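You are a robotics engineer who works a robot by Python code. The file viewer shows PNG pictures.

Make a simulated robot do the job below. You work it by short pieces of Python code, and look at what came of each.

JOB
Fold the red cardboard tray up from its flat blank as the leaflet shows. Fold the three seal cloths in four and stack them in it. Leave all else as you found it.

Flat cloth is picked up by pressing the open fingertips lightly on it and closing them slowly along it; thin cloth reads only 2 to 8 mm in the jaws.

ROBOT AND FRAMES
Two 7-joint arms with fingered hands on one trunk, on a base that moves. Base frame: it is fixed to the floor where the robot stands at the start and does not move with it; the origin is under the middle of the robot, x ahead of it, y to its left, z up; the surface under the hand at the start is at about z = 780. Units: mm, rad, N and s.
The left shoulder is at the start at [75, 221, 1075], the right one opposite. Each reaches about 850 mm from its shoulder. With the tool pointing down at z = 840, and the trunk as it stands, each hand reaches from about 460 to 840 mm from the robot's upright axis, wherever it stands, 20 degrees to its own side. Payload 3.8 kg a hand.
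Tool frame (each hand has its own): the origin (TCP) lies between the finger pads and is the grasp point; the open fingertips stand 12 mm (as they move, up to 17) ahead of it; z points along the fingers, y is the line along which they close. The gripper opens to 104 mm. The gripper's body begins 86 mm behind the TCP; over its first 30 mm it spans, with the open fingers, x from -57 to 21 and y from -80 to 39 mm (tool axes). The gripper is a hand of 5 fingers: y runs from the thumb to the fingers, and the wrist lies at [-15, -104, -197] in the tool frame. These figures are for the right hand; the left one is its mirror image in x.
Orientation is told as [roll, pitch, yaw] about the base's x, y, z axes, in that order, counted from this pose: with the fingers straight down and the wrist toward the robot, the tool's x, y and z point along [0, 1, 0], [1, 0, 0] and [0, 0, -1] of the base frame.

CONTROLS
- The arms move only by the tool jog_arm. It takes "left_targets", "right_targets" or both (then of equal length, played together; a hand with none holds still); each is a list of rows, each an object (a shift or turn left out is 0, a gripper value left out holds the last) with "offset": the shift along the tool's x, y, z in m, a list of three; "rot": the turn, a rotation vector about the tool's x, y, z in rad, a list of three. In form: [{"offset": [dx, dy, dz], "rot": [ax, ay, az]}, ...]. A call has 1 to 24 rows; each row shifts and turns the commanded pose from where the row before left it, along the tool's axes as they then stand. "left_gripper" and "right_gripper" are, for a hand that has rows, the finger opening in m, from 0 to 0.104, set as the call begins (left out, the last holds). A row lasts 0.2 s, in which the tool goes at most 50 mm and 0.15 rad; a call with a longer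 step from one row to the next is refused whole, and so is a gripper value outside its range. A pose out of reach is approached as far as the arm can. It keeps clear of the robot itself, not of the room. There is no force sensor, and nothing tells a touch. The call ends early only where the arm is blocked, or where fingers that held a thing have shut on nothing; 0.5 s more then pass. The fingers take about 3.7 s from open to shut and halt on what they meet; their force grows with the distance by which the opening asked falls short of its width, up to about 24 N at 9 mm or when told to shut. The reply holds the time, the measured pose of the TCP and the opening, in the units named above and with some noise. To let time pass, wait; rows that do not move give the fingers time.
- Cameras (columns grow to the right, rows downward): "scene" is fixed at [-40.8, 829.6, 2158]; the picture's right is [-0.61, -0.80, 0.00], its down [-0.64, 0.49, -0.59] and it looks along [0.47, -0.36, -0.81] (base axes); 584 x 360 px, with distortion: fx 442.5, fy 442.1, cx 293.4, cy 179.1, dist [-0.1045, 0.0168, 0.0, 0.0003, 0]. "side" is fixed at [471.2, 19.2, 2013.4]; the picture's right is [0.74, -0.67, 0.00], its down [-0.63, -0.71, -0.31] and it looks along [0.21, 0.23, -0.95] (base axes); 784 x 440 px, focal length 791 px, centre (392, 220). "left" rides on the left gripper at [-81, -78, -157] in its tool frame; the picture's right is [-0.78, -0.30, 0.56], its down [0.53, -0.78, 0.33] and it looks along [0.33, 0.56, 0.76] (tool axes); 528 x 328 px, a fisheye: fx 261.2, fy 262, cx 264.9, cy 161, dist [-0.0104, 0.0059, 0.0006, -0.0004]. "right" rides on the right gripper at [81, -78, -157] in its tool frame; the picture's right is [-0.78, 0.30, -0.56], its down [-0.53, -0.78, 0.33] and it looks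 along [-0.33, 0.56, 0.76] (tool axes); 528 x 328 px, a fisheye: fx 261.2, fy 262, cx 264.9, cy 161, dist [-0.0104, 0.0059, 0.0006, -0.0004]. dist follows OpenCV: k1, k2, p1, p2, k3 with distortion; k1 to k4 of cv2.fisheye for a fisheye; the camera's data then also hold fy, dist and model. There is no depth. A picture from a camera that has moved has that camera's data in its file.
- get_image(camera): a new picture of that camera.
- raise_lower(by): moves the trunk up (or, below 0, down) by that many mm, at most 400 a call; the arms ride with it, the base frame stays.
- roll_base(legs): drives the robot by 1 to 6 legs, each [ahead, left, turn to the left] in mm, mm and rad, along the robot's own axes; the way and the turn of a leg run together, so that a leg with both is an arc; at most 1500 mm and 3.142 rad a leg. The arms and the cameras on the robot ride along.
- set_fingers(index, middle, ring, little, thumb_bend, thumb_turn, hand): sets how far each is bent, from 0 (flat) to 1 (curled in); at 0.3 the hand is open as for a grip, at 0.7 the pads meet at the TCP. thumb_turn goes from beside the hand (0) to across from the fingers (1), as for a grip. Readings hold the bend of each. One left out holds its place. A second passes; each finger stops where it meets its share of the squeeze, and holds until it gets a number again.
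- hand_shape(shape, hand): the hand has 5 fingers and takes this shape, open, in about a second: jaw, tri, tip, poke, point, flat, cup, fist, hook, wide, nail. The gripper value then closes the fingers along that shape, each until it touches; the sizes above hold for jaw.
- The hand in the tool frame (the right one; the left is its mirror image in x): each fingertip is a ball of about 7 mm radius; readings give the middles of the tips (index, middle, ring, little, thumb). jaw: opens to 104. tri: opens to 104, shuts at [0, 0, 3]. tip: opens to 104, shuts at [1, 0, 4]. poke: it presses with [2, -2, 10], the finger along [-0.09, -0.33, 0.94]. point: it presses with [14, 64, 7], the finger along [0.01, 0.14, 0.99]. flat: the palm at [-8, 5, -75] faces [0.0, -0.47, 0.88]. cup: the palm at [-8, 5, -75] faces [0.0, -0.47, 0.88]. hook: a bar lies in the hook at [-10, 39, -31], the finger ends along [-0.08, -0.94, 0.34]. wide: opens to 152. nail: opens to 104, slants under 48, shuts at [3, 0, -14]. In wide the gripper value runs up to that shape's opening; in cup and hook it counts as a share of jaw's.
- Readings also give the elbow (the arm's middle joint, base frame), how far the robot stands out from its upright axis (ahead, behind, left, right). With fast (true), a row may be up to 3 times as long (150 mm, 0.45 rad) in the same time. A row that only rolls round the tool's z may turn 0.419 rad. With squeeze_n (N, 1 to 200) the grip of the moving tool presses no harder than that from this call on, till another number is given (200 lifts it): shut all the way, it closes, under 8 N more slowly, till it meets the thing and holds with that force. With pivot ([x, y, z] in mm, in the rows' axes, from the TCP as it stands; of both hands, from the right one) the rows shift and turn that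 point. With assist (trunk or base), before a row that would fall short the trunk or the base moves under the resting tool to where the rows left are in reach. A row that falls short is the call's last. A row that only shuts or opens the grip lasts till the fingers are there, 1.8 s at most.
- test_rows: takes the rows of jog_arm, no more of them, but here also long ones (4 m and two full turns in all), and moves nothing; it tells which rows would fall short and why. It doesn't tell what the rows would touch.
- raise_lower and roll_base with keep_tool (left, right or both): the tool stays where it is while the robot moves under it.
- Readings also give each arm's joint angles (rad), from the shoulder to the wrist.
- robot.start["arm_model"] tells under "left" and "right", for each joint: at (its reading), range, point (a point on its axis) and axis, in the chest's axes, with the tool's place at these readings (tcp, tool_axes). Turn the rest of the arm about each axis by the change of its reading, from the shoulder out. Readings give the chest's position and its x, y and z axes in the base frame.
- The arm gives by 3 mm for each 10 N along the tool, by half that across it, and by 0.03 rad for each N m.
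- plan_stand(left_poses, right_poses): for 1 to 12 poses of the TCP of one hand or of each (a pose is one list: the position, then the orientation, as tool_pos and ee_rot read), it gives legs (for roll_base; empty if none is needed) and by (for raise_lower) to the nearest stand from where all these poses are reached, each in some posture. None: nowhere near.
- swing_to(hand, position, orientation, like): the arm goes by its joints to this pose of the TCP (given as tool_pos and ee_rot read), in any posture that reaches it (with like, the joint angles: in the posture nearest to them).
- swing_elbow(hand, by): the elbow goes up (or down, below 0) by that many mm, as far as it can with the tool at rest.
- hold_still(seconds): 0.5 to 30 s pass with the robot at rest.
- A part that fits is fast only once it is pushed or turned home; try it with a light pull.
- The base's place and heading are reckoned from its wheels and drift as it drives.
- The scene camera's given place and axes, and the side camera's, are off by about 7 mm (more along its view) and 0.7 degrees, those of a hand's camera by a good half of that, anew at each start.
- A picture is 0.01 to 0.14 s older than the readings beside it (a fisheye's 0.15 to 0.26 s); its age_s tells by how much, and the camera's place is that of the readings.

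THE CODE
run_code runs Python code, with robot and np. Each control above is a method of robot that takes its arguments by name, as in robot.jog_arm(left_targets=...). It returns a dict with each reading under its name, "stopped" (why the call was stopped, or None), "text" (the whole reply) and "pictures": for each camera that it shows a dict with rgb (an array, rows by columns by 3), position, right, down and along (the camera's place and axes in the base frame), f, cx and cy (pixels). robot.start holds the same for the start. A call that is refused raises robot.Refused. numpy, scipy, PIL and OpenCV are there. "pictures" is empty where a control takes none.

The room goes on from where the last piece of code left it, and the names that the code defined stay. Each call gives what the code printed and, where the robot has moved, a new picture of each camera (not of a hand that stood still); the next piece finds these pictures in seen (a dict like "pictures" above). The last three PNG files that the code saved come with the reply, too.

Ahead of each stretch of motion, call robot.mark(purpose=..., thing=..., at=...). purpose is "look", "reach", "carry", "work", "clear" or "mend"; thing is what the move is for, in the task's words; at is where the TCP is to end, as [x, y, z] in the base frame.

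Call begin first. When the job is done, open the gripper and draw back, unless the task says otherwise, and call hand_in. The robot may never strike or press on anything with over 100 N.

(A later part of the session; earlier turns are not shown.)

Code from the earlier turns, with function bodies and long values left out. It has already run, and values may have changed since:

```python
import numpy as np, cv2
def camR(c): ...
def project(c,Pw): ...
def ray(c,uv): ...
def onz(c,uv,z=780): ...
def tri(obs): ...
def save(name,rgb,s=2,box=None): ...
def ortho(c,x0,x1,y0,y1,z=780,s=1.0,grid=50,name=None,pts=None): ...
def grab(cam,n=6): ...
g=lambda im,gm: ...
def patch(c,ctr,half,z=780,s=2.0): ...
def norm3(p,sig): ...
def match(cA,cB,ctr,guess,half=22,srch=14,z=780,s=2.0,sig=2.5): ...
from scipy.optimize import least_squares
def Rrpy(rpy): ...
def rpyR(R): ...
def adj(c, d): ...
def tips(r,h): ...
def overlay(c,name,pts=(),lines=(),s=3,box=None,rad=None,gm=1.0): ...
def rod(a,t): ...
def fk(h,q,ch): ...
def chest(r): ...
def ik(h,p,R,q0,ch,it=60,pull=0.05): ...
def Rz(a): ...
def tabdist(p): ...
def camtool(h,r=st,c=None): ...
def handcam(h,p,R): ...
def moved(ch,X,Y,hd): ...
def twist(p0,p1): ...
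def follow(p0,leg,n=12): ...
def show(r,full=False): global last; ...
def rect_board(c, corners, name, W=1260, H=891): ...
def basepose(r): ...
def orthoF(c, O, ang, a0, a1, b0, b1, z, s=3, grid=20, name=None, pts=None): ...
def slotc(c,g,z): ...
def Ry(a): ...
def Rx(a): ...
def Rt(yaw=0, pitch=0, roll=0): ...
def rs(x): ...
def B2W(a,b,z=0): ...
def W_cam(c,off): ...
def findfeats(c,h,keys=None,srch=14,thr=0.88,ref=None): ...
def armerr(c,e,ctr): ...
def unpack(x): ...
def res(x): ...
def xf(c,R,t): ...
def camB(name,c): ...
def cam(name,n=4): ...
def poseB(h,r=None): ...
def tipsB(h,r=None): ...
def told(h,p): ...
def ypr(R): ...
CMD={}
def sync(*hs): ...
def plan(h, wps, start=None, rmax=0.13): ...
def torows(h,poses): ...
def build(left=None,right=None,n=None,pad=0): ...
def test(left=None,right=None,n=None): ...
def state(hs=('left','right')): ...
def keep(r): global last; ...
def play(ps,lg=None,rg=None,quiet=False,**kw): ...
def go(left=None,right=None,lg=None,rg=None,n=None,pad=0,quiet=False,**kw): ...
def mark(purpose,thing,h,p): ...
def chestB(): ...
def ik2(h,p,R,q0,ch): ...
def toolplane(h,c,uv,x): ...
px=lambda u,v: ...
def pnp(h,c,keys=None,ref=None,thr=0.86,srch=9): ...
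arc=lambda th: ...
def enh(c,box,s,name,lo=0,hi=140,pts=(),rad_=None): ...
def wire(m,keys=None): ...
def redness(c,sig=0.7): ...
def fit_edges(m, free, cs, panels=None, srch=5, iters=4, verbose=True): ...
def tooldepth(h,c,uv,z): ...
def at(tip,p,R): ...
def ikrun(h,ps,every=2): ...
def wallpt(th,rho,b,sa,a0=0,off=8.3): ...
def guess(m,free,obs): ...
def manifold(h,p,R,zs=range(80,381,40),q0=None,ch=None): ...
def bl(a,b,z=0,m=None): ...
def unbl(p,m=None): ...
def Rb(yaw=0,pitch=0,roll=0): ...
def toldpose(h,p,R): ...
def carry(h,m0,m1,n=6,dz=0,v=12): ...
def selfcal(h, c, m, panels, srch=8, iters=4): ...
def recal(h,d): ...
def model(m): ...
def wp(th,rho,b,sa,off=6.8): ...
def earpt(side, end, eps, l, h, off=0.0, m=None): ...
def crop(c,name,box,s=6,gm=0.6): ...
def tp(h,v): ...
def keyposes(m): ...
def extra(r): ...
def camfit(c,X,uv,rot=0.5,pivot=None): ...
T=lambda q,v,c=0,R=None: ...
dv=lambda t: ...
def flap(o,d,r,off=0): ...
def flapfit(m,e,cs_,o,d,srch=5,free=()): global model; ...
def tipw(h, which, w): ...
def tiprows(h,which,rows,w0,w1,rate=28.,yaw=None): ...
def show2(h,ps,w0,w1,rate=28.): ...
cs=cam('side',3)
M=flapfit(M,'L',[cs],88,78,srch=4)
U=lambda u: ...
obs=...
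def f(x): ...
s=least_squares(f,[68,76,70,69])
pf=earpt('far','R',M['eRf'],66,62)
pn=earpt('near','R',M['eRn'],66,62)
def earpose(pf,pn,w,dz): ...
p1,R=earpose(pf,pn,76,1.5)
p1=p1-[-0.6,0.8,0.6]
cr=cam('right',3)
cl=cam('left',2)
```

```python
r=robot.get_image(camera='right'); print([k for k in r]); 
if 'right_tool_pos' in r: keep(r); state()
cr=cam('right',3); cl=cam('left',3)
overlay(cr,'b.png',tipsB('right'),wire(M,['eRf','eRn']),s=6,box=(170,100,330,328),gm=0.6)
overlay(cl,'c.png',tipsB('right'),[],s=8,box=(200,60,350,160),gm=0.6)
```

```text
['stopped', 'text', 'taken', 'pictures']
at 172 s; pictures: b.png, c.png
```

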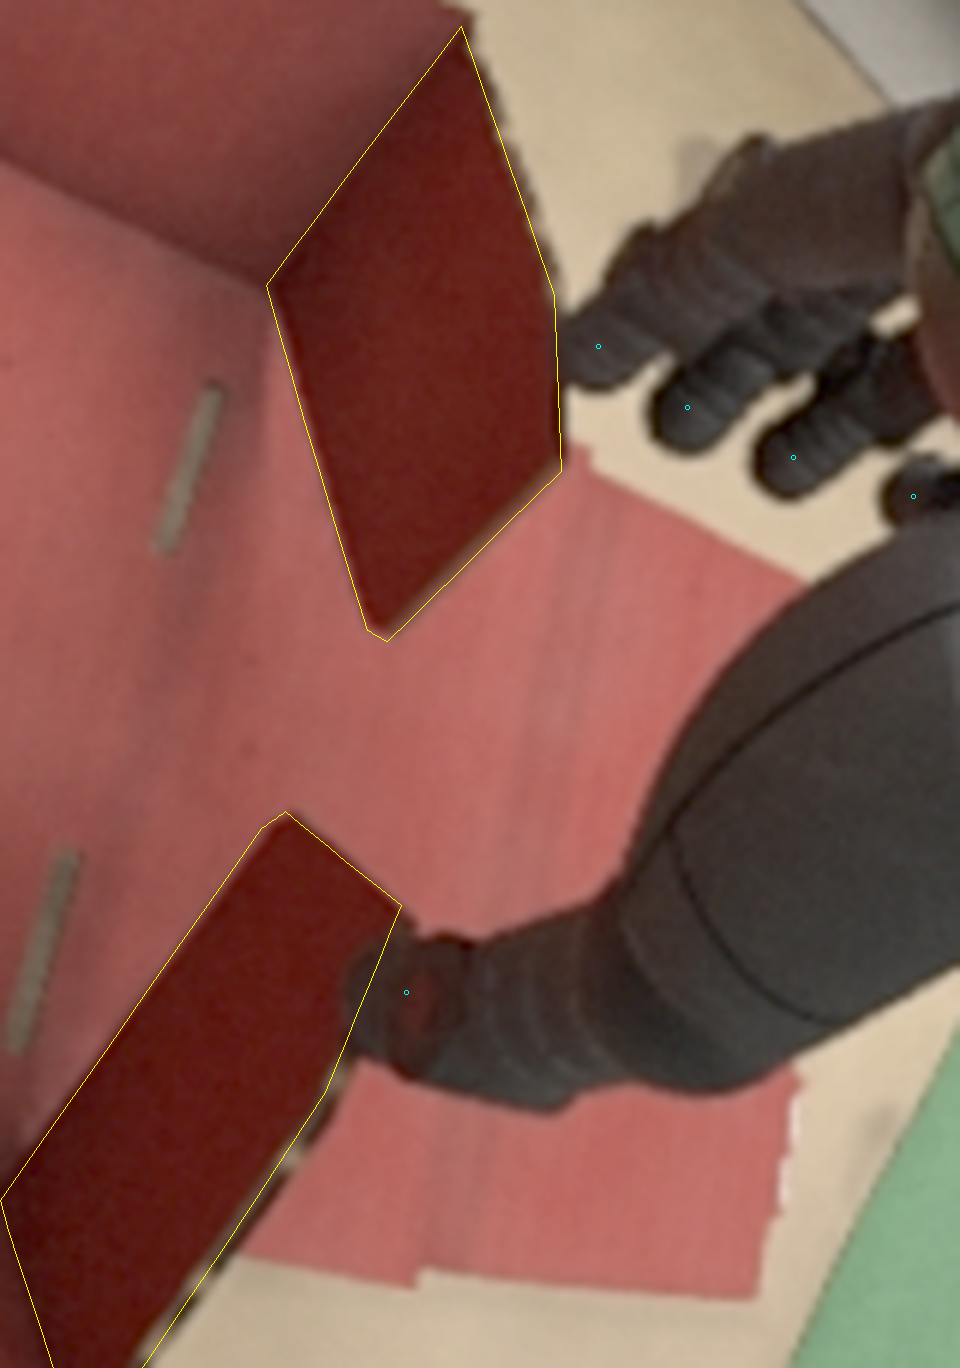

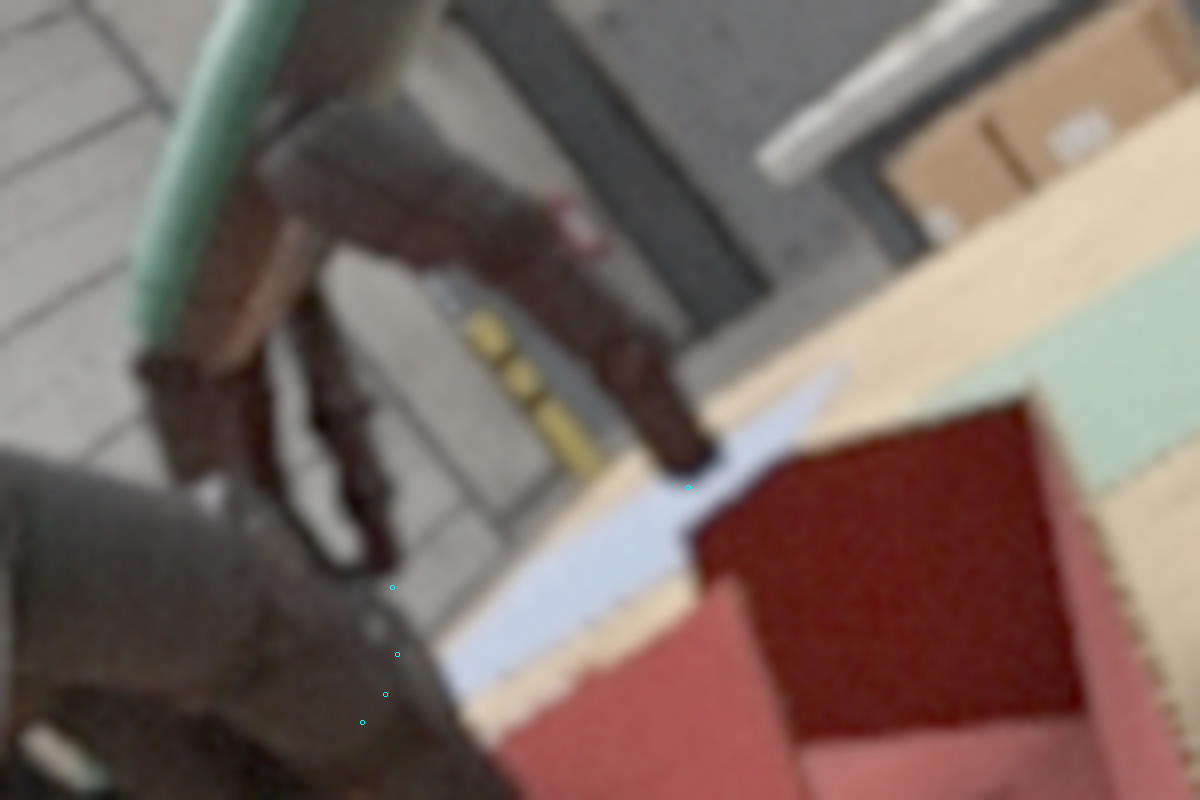

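```python
p0,R=CMD['right']; db=bl(0,-2,0)-bl(0,0,0)
ps=[(p0+db+[0,0,z],R) for z in(-4.5,-7,-9.5,-12,-14,-16,-16)]
mark('work','right ears of the red tray, to draw the long walls upright','right',ps[-1][0])
play({'right':ps},rg=45); state(['left'])
cs=cam('side',3); cr=cam('right',3); cl=cam('left',2)
M1=fit_edges({**M,'far':84,'near':84},['a','b','th','far','near'],[cs,cr],panels=['far','near','oR','iR'],srch=7)
overlay(cs,'a.png',tipsB('right'),wire(M1),s=4,box=(160,120,560,400))
overlay(cr,'b.png',tipsB('right'),wire(M1,['eRf','eRn','far','near']),s=2,gm=0.6)
overlay(cl,'c.png',tipsB('right'),wire(M1,['oL','iL','near','eLn']),s=3,box=(140,60,420,328),gm=0.6)
```

```text
STOPPED stopped in row 6 (right hand): the held thing left the tool; the commanded pose is now the measured one ['stopped in row 6 (right hand): the held thing left the tool; the commanded pose is now the measured one']
right p [  47.8 -130.9   77.7] ypr [12.2 -0.1 -0. ] err [-0.7  0.2  1.1] [ 0.  -0.1  0.1] w 44.2 q [ 1.13  0.64 -0.76  1.74  0.74 -1.41  0.52]
   tips [[75.7, -118.7, 74.5], [79.3, -135.3, 73.8], [82.3, -151.6, 78.3], [88.6, -166.1, 90.1], [18.7, -136.8, 74.3]]
left p [-87.8 102.   79. ] ypr [-68.7 -42.1  -0.3] err [-0.9  0.5  0.4] [-0.2  0.2  0.3] w 69.0 q [ 0.29  0.73 -0.17  2.06  1.8  -0.88 -0.98]
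   tips [[-81.6, 69.7, 104.4], [-65.8, 75.7, 102.7], [-52.0, 83.3, 106.3], [-40.5, 95.6, 116.3], [-97.9, 128.5, 47.6]]
{'a': -4.6, 'b': 10.8, 'th': 21.4, 'far': 86.4, 'near': 82.6, 'tilt': 0, 'eLf': 105, 'eRf': np.float64(68.1), 'eRn': np.float64(75.9), 'eLn': 102, 'oL': 90, 'sL': 37, 'iL': 37} med 0.27 {'far': 100, 'near': 27, 'oR': 12, 'iR': 84}
at 173 s; pictures: scene, right, side, a.png, b.png, c.png
```

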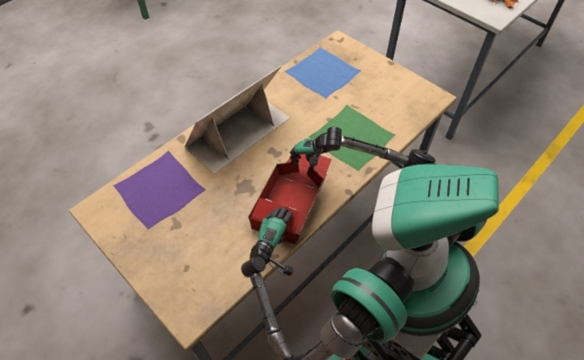

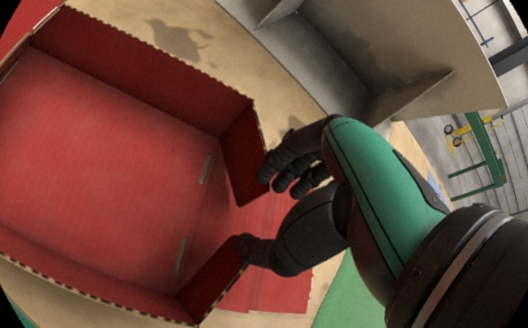

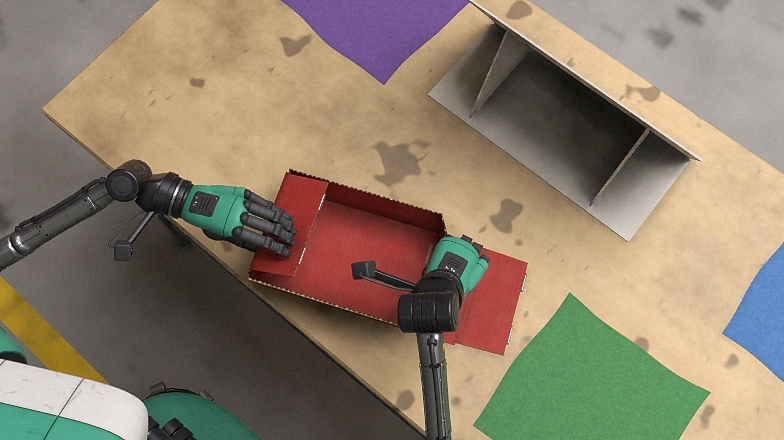

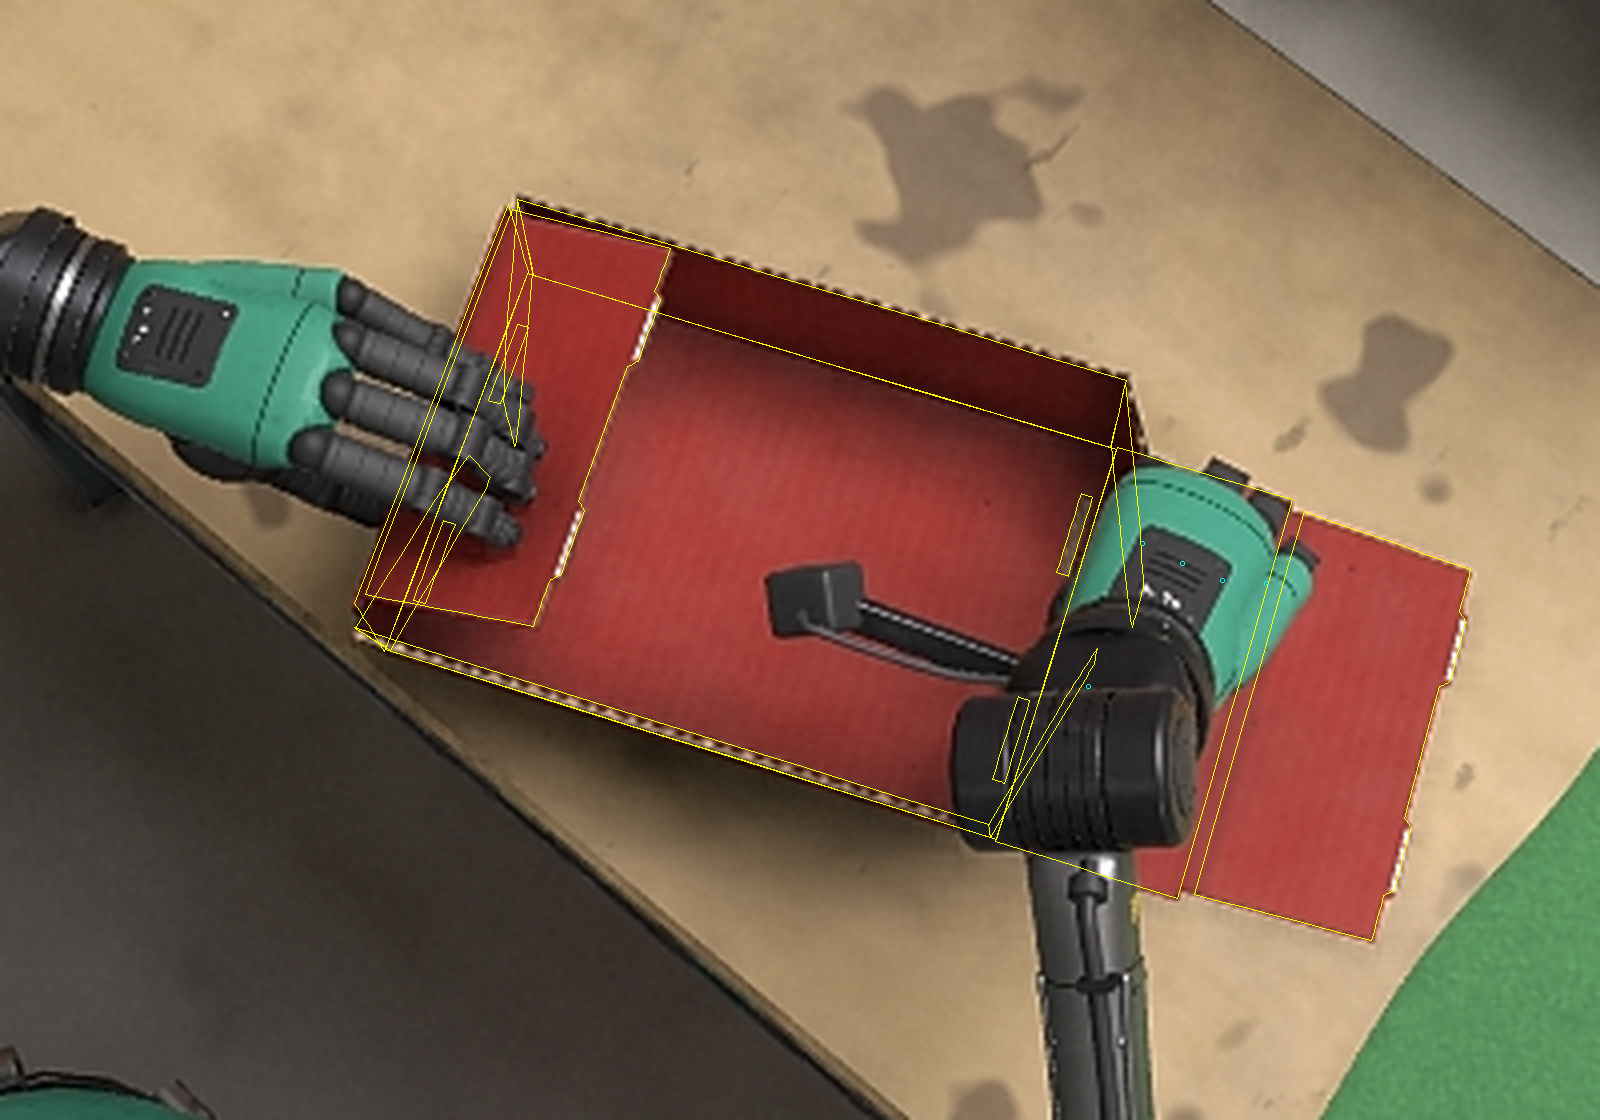

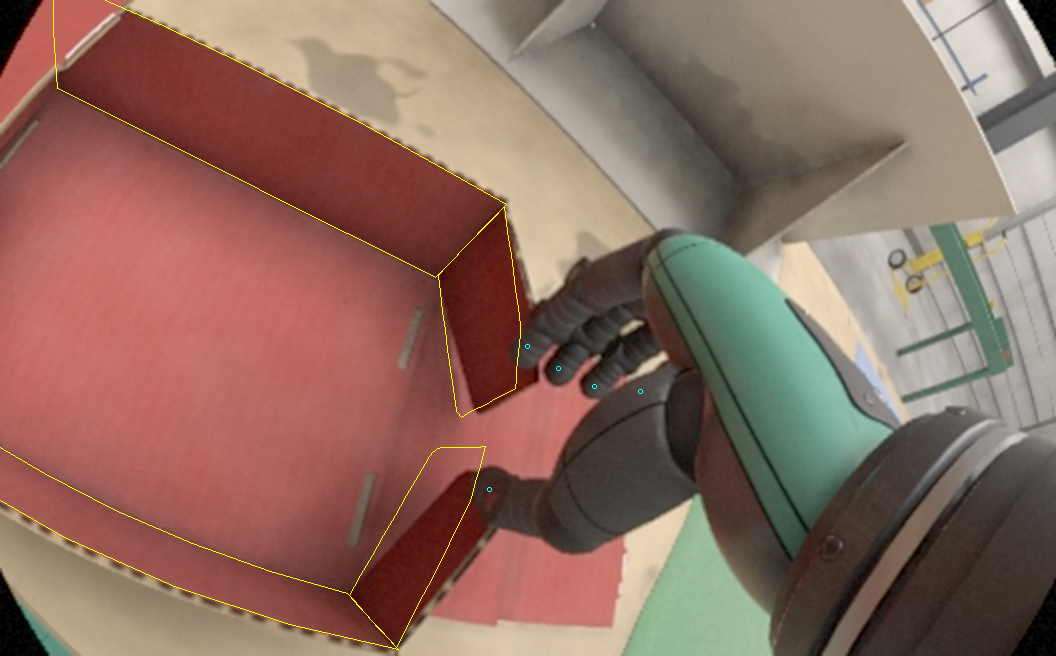

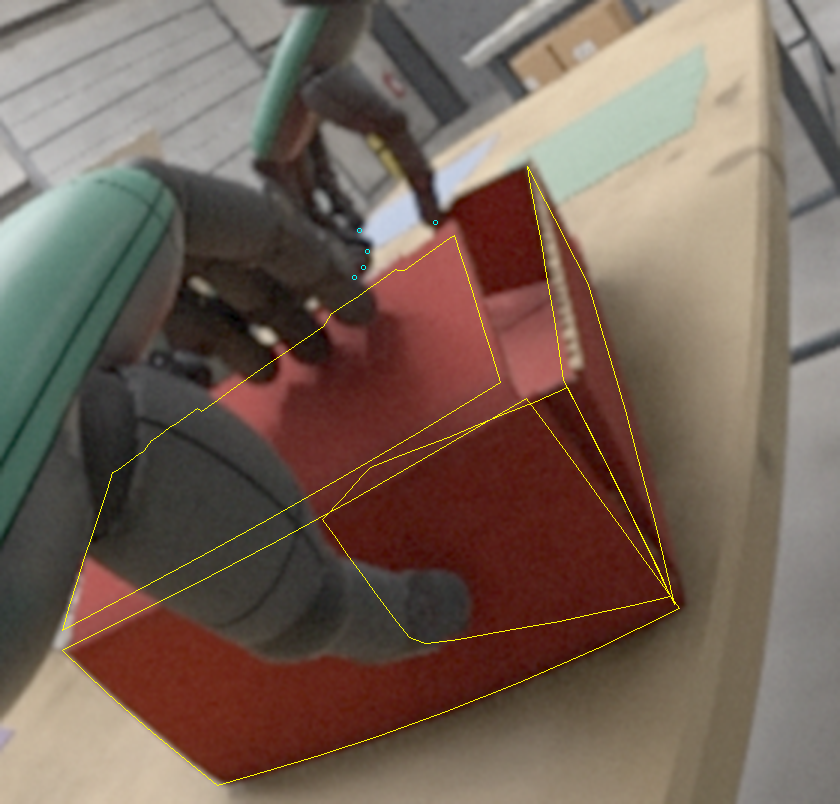

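```python
M=M1; CMD['right']=poseB('right')
_play=play
def play(ps,lg=None,rg=None,quiet=False,**kw):
    r=_play(ps,lg,rg,True,**kw)
    if r['stopped']:
        for h in ps: CMD[h]=poseB(h)
    if not quiet: state(tuple(ps))
    return r
tb=unbl(tipsB('left')); print(np.round(tb,1)); a0=tb[4,0]+0.9
rows=[((a0,b,z),pit) for b,z,pit in((141,46,-38),(138.5,44,-33),(137.5,42,-27),(137,40,-21),(137,38,-16),(137,36,-11),(137,34,-8),(137,33,-5),(137,32,-3))]
ps=tiprows('left','thumb',rows,68,21); show2('left',ps,68,21)
mark('work','left inner wall of the red tray','left',ps[-1][0])
play({'left':ps},lg=21); state(['right'])
cs=cam('side',3); cr=cam('right',3); cl=cam('left',2)
M1=fit_edges({**M,'oL':90,'sL':80,'iL':80,'eLf':90,'eLn':90,'eRf':58,'eRn':62},['a','b','th','far','near'],[cs],panels=['far','near','oR','iR'],srch=7)
print(np.round(unbl(tipsB('left'),M1),1))
overlay(cs,'a.png',tipsB('left'),wire(M1),s=4,box=(160,120,560,400))
overlay(cr,'b.png',tipsB('left'),wire(M1,['iL','slotL1','slotL-1','far','near']),s=3,box=(0,0,330,328),gm=0.6)
overlay(cl,'c.png',tipsB('left'),wire(M1,['oL','near']),s=3,box=(140,60,420,328),gm=0.6)
```

```text
[[-50.2  82.9 104.4]
 [-33.3  82.7 102.7]
 [-17.7  84.7 106.3]
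 [ -2.5  92.  116.3]
 [-43.8 143.6  47.6]]
0 w 62 thumb [-43. 141.  46.] index [-49.  79.  93.]
1 w 57 thumb [-43. 138.  44.] index [-49.  78.  82.]
2 w 51 thumb [-43. 137.  42.] index [-49.  79.  71.]
3 w 46 thumb [-43. 137.  40.] index [-49.  81.  60.]
4 w 40 thumb [-43. 137.  38.] index [-49.  85.  52.]
5 w 34 thumb [-43. 137.  36.] index [-49.  89.  44.]
6 w 29 thumb [-43. 137.  34.] index [-49.  94.  39.]
7 w 23 thumb [-43. 137.  33.] index [-49.  99.  35.]
8 w 21 thumb [-43. 137.  32.] index [-49. 102.  33.]
STOPPED stopped in row 8 (left hand): the held thing left the tool; the commanded pose is now the measured one ['stopped in row 8 (left hand): the held thing left the tool; the commanded pose is now the measured one']
left p [-87.7 104.3  39.8] ypr [-68.   -6.3  -0.1] err [0. 0. 0.] [0. 0. 0.] w 34.7 q [ 0.75  0.79 -0.57  2.05  1.29 -1.24 -0.38]
   tips [[-84.3, 80.5, 38.2], [-68.6, 85.4, 39.6], [-53.6, 92.0, 41.9], [-39.8, 101.2, 54.0], [-96.1, 124.3, 35.7]]
right p [  48.2 -130.9   77.3] ypr [12.3 -0.1  0. ] err [ 0.3  0.  -0.4] [-0.  -0.   0.1] w 45.6 q [ 1.13  0.63 -0.76  1.74  0.74 -1.41  0.52]
   tips [[75.8, -119.5, 73.3], [79.6, -135.2, 73.4], [82.6, -151.5, 77.9], [88.9, -166.0, 89.7], [18.3, -137.5, 74.2]]
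{'a': -3.9, 'b': 11.6, 'th': 21.7, 'far': 87.6, 'near': 90.0, 'tilt': 0, 'eLf': 90, 'eRf': 58, 'eRn': 62, 'eLn': 90, 'oL': 90, 'sL': 80, 'iL': 80} med 0.23 {'far': 59, 'oR': 3, 'iR': 64}
[[-49.2  93.7  38.2]
 [-32.8  92.4  39.6]
 [-16.4  93.1  41.9]
 [ -0.2  96.5  54. ]
 [-44.  138.8  35.7]]
at 176 s; pictures: scene, left, side, a.png, b.png, c.png
```

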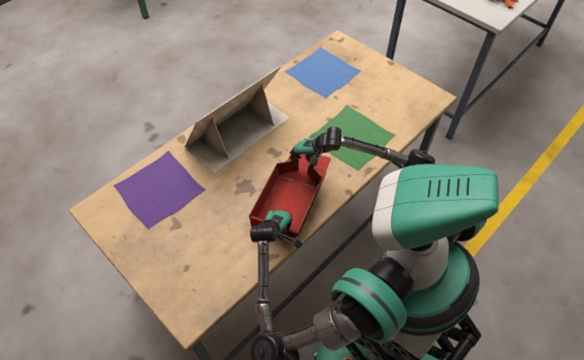

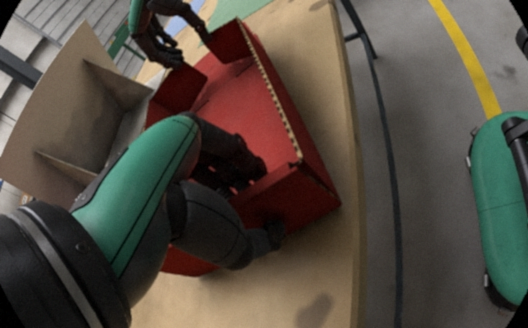

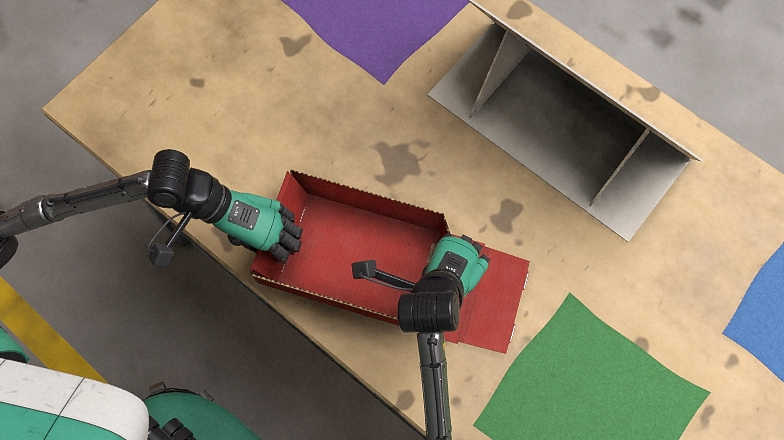

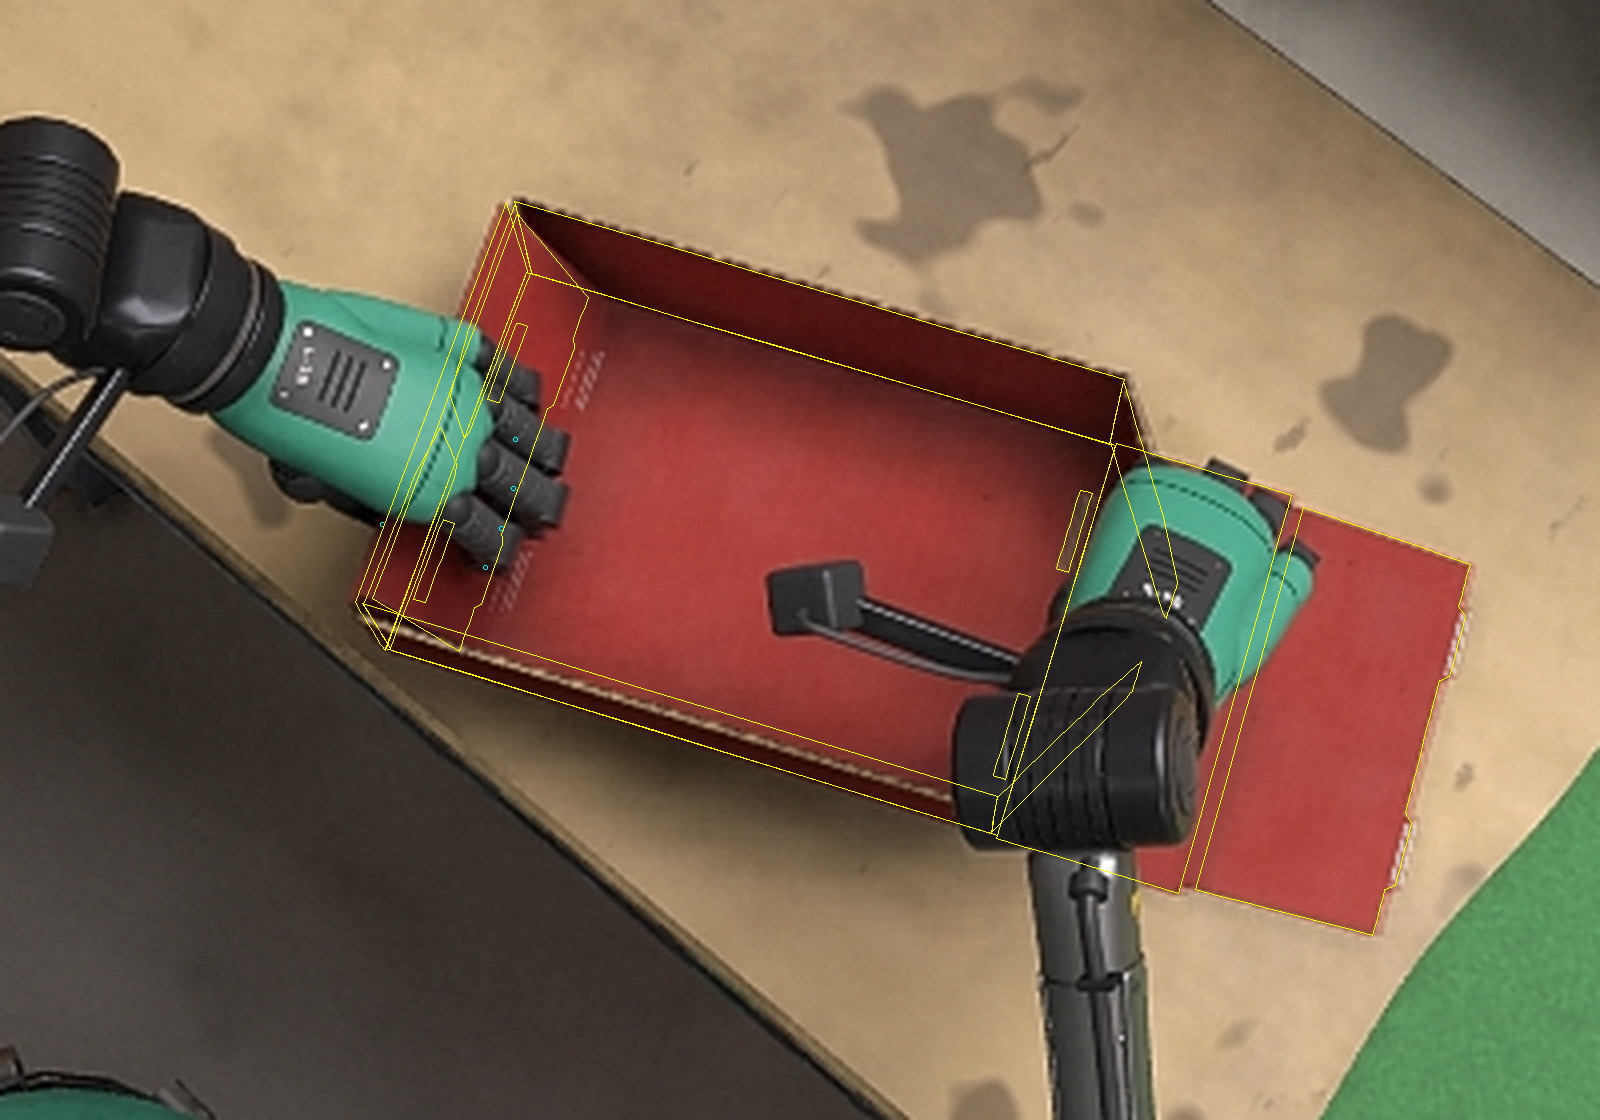

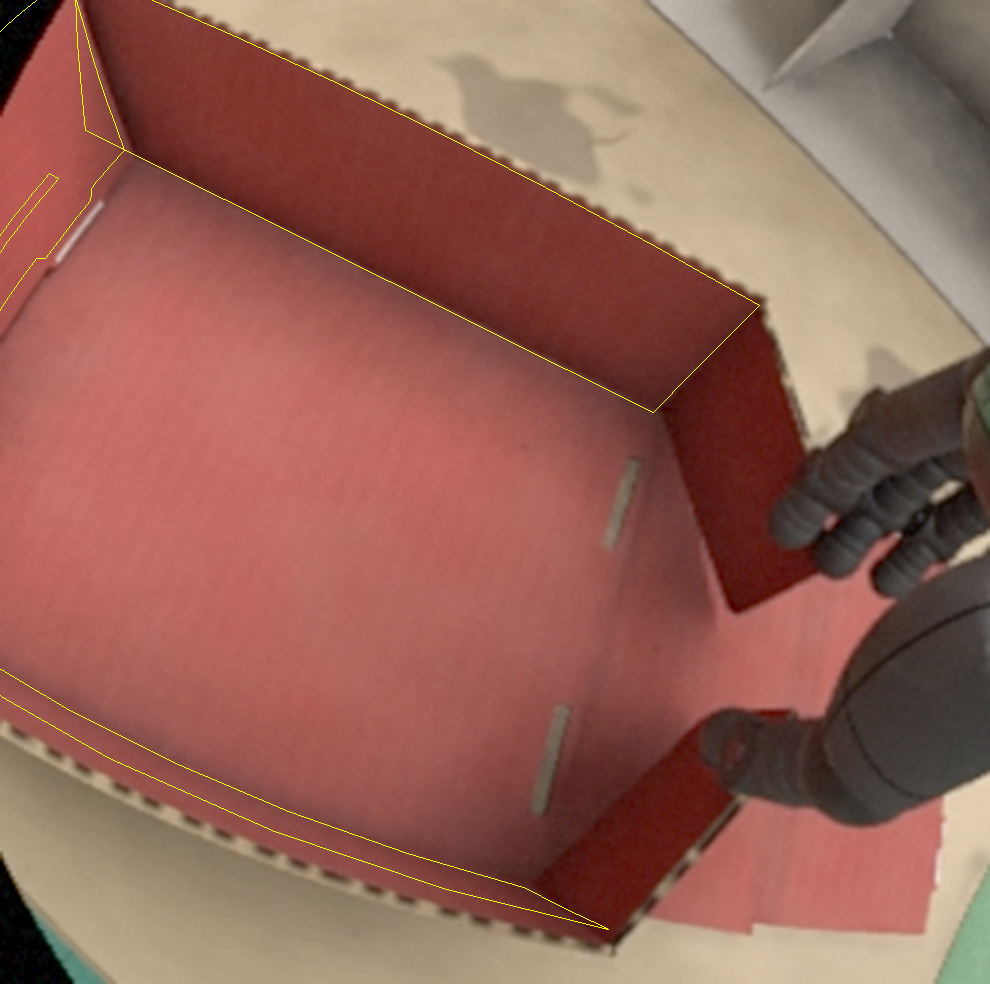

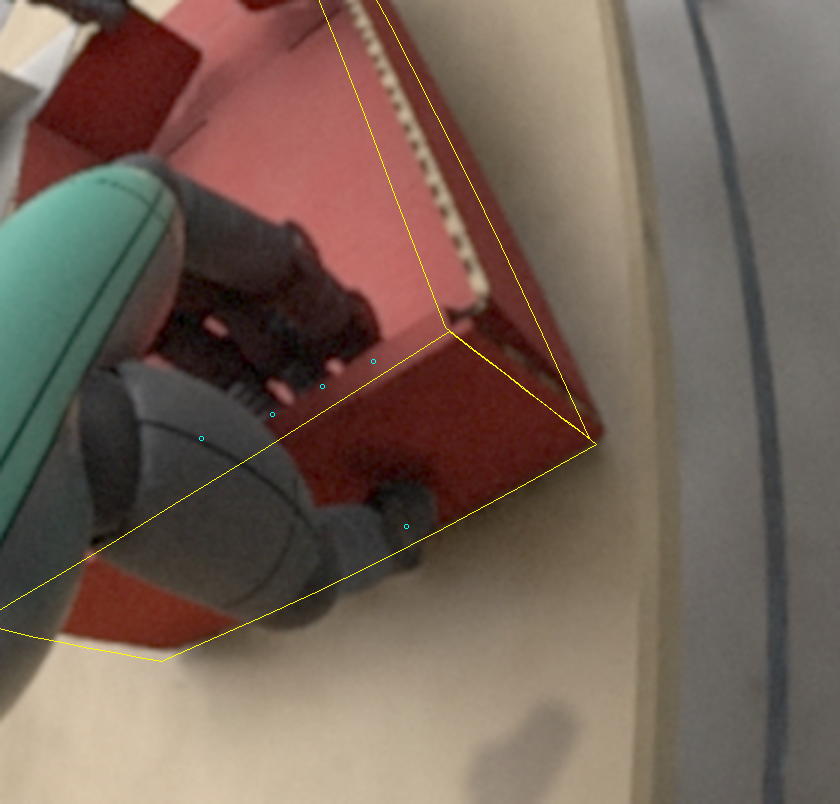

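```python
keep(robot.hold_still(seconds=0.5)); state()
cs=cam('side',3); cr=cam('right',3); cl=cam('left',2)
M1=fit_edges({**M1,'near':85},['a','b','th','far','near'],[cs],panels=['far','near','oR','iR'],srch=7)
print(np.round(unbl(tipsB('left'),M1),1),last['left_bend'])
overlay(cs,'a.png',tipsB('left'),wire(M1),s=4,box=(160,120,560,400))
overlay(cr,'b.png',tipsB('left'),wire(M1,['iL','slotL1','slotL-1','far','near']),s=3,box=(0,0,330,328),gm=0.6)
overlay(cl,'c.png',tipsB('left'),wire(M1,['oL','near']),s=3,box=(140,60,420,328),gm=0.6)
```

```text
left p [-87.5 104.4  39.5] ypr [-68.   -6.3  -0.1] err [ 0.2  0.1 -0.3] [0. 0. 0.] w 21.4 q [ 0.75  0.79 -0.57  2.05  1.28 -1.24 -0.38]
   tips [[-87.5, 86.7, 37.1], [-70.0, 93.1, 38.2], [-55.1, 94.4, 41.8], [-42.8, 109.0, 53.0], [-93.8, 118.2, 35.7]]
right p [  48.3 -130.7   77.3] ypr [12.2 -0.1 -0. ] err [ 0.4  0.2 -0.4] [0. 0. 0.] w 44.2 q [ 1.13  0.63 -0.76  1.74  0.74 -1.42  0.52]
   tips [[76.4, -119.3, 73.9], [79.3, -134.9, 73.4], [82.7, -151.4, 77.9], [89.0, -165.9, 89.7], [18.4, -137.3, 74.2]]
{'a': -1.5, 'b': 7.8, 'th': 21.7, 'far': 87.8, 'near': 91.1, 'tilt': 0, 'eLf': 90, 'eRf': 58, 'eRn': 62, 'eLn': 90, 'oL': 90, 'sL': 80, 'iL': 80} med 0.26 {'far': 58, 'oR': 4, 'iR': 64}
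[[-50.7 105.1  37.1]
 [-32.1 104.6  38.2]
 [-17.7 100.3  41.8]
 [ -0.9 109.3  53. ]
 [-44.8 136.8  35.7]] [0.63, 0.63, 0.6, 0.66, 0.61, 1.0]
at 177 s; pictures: scene, left, side, a.png, b.png, c.png
```

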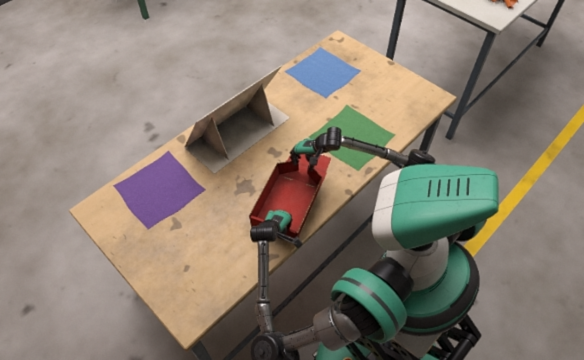

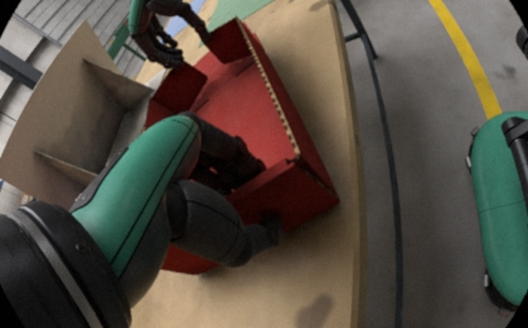

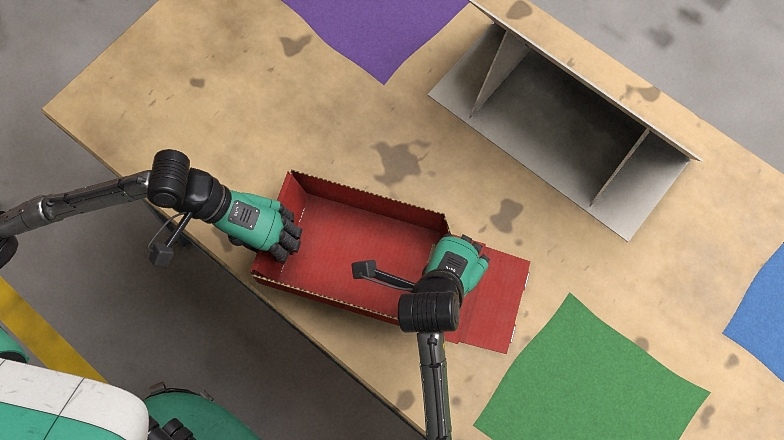

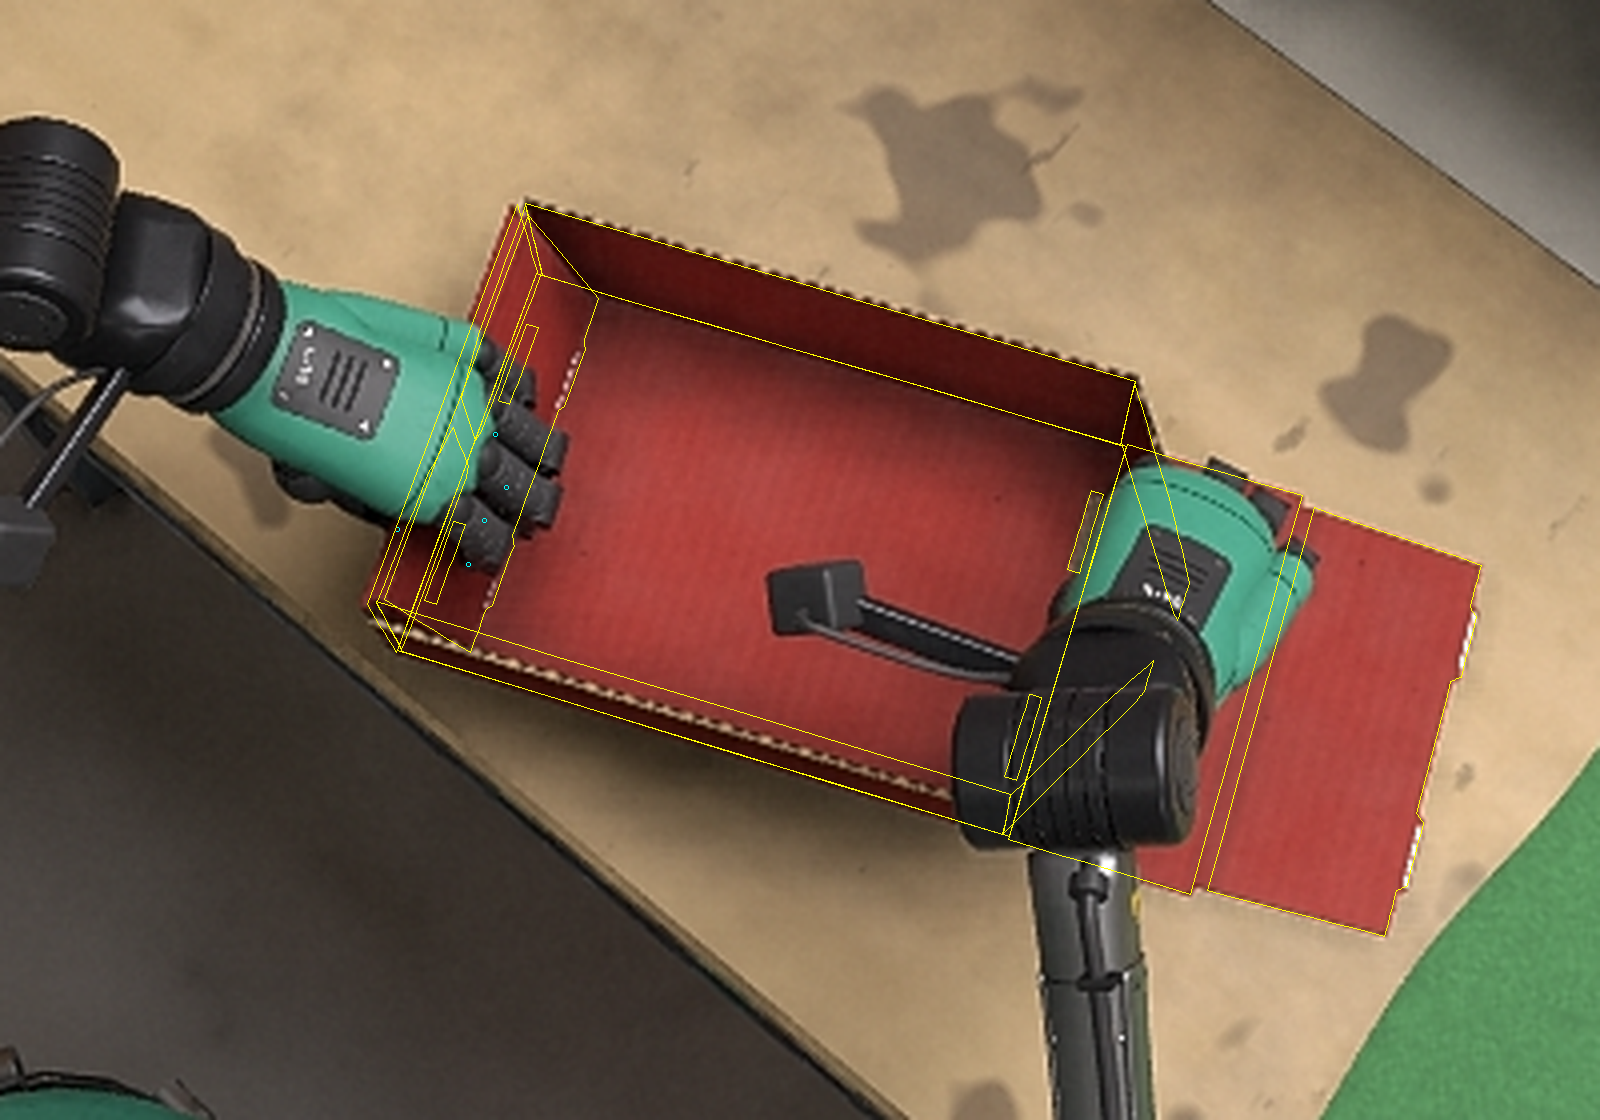

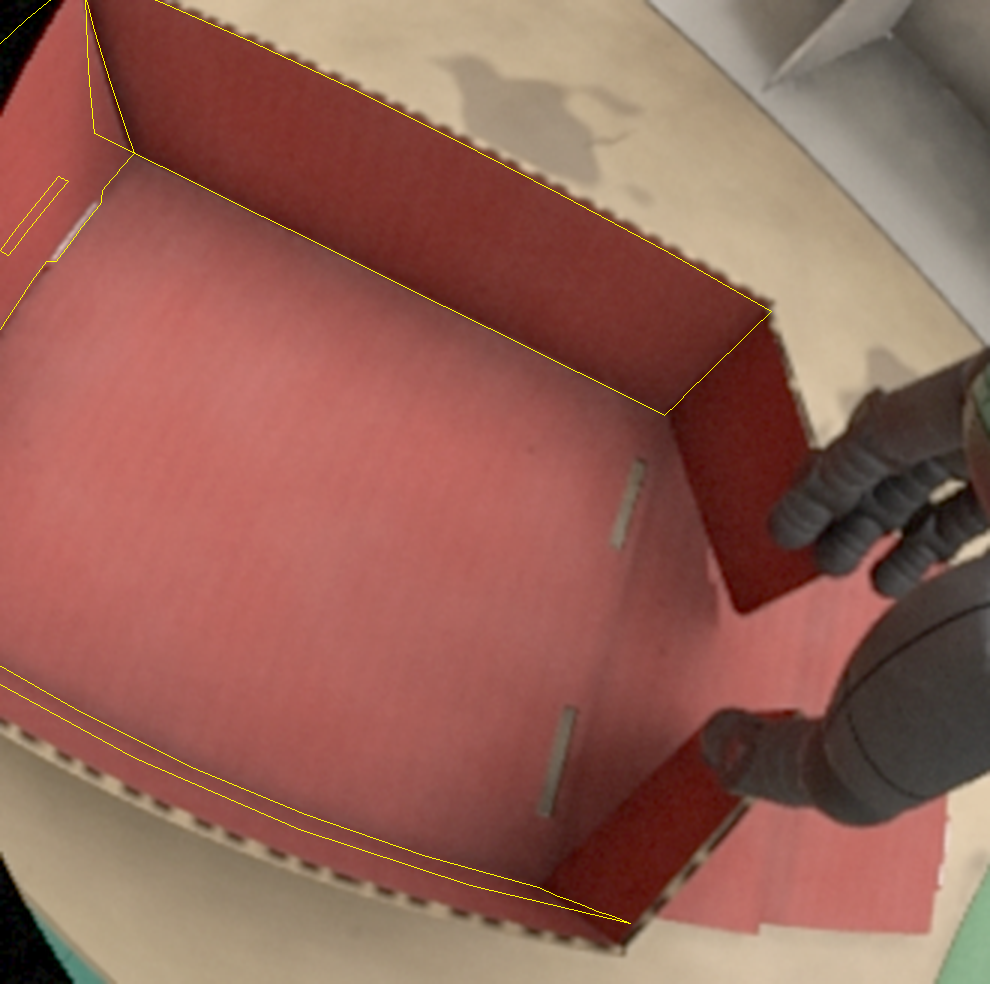

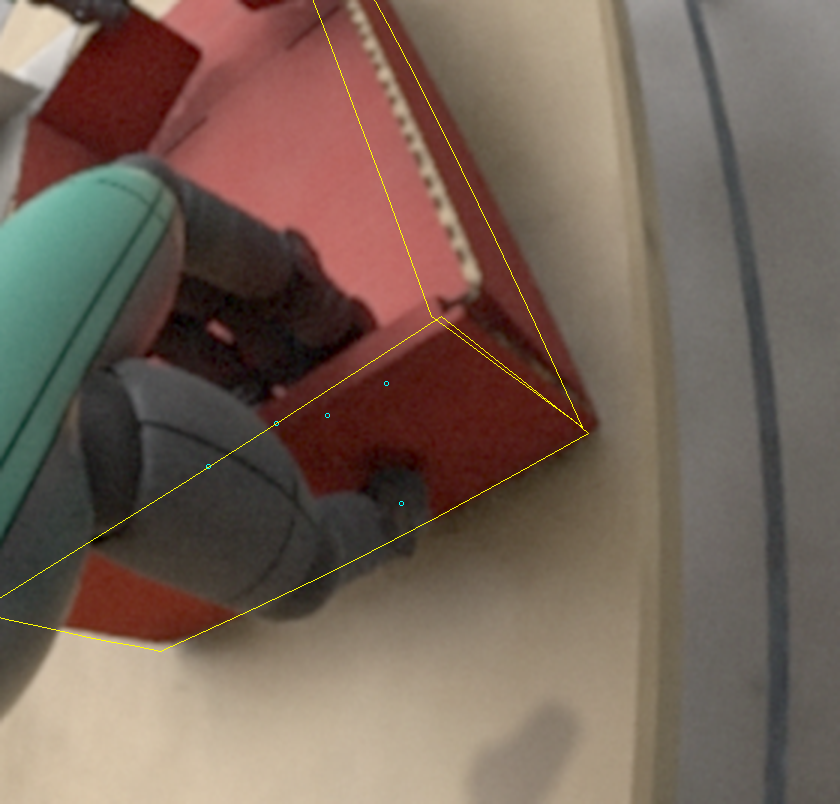

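```python
M=M1; M['near']=86; print(np.round(unbl(CMD['left'][0]),1)); a0=unbl(CMD['left'][0])[0]
ps=[(bl(a0,b,z),Rb(-90,pit)) for b,z,pit in((122.5,38.5,-4),(124,37.5,-2),(125,36.5,0),(125.5,35.5,0),(125.5,34.5,0),(125.5,34.5,0))]
mark('work','left inner wall of the red tray, tabs into their slots','left',ps[-1][0])
r=play({'left':ps},lg=0,squeeze_n=18); print(extra(r)); print(last['left_bend'])
cs=cam('side',3); cr=cam('right',3); cl=cam('left',2)
M1=fit_edges({**M,'sL':90,'iL':90},['a','b','th','far'],[cs],panels=['far','oR','iR'],srch=5)
print(np.round(unbl(tipsB('left'),M1),1))
overlay(cs,'a.png',[],wire(M1,['slotL1','slotL-1']),s=8,box=(230,150,360,300),gm=0.7)
crop(cr,'b.png',(0,0,120,160),7,0.7)
crop(cl,'c.png',(140,60,420,328),3,0.6)
```

```text
[-44.4 121.6  39.8]
left p [-88.7 106.6  38.8] ypr [-68.2  -0.8   0.2] err [ 0.5 -1.3  4.3] [-0.7 -0.5  0.1] w 16.0 q [ 0.83  0.76 -0.62  2.03  1.24 -1.33 -0.34]
   tips [[-88.8, 90.7, 34.4], [-72.4, 95.7, 34.7], [-57.5, 100.9, 39.2], [-44.5, 111.8, 51.1], [-94.8, 121.9, 35.8]]
[]
[0.64, 0.64, 0.64, 0.68, 0.63, 1.0]
{'a': -3.7, 'b': 11.0, 'th': 21.8, 'far': 87.5, 'near': 86, 'tilt': 0, 'eLf': 90, 'eRf': 58, 'eRn': 62, 'eLn': 90, 'oL': 90, 'sL': 90, 'iL': 90} med 0.22 {'far': 54, 'oR': 3, 'iR': 58}
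[[-49.5 105.5  34.4]
 [-32.4 104.2  34.7]
 [-16.7 103.4  39.2]
 [ -0.5 108.7  51.1]
 [-43.5 136.8  35.8]]
at 178 s; pictures: scene, left, side, a.png, b.png, c.png
```

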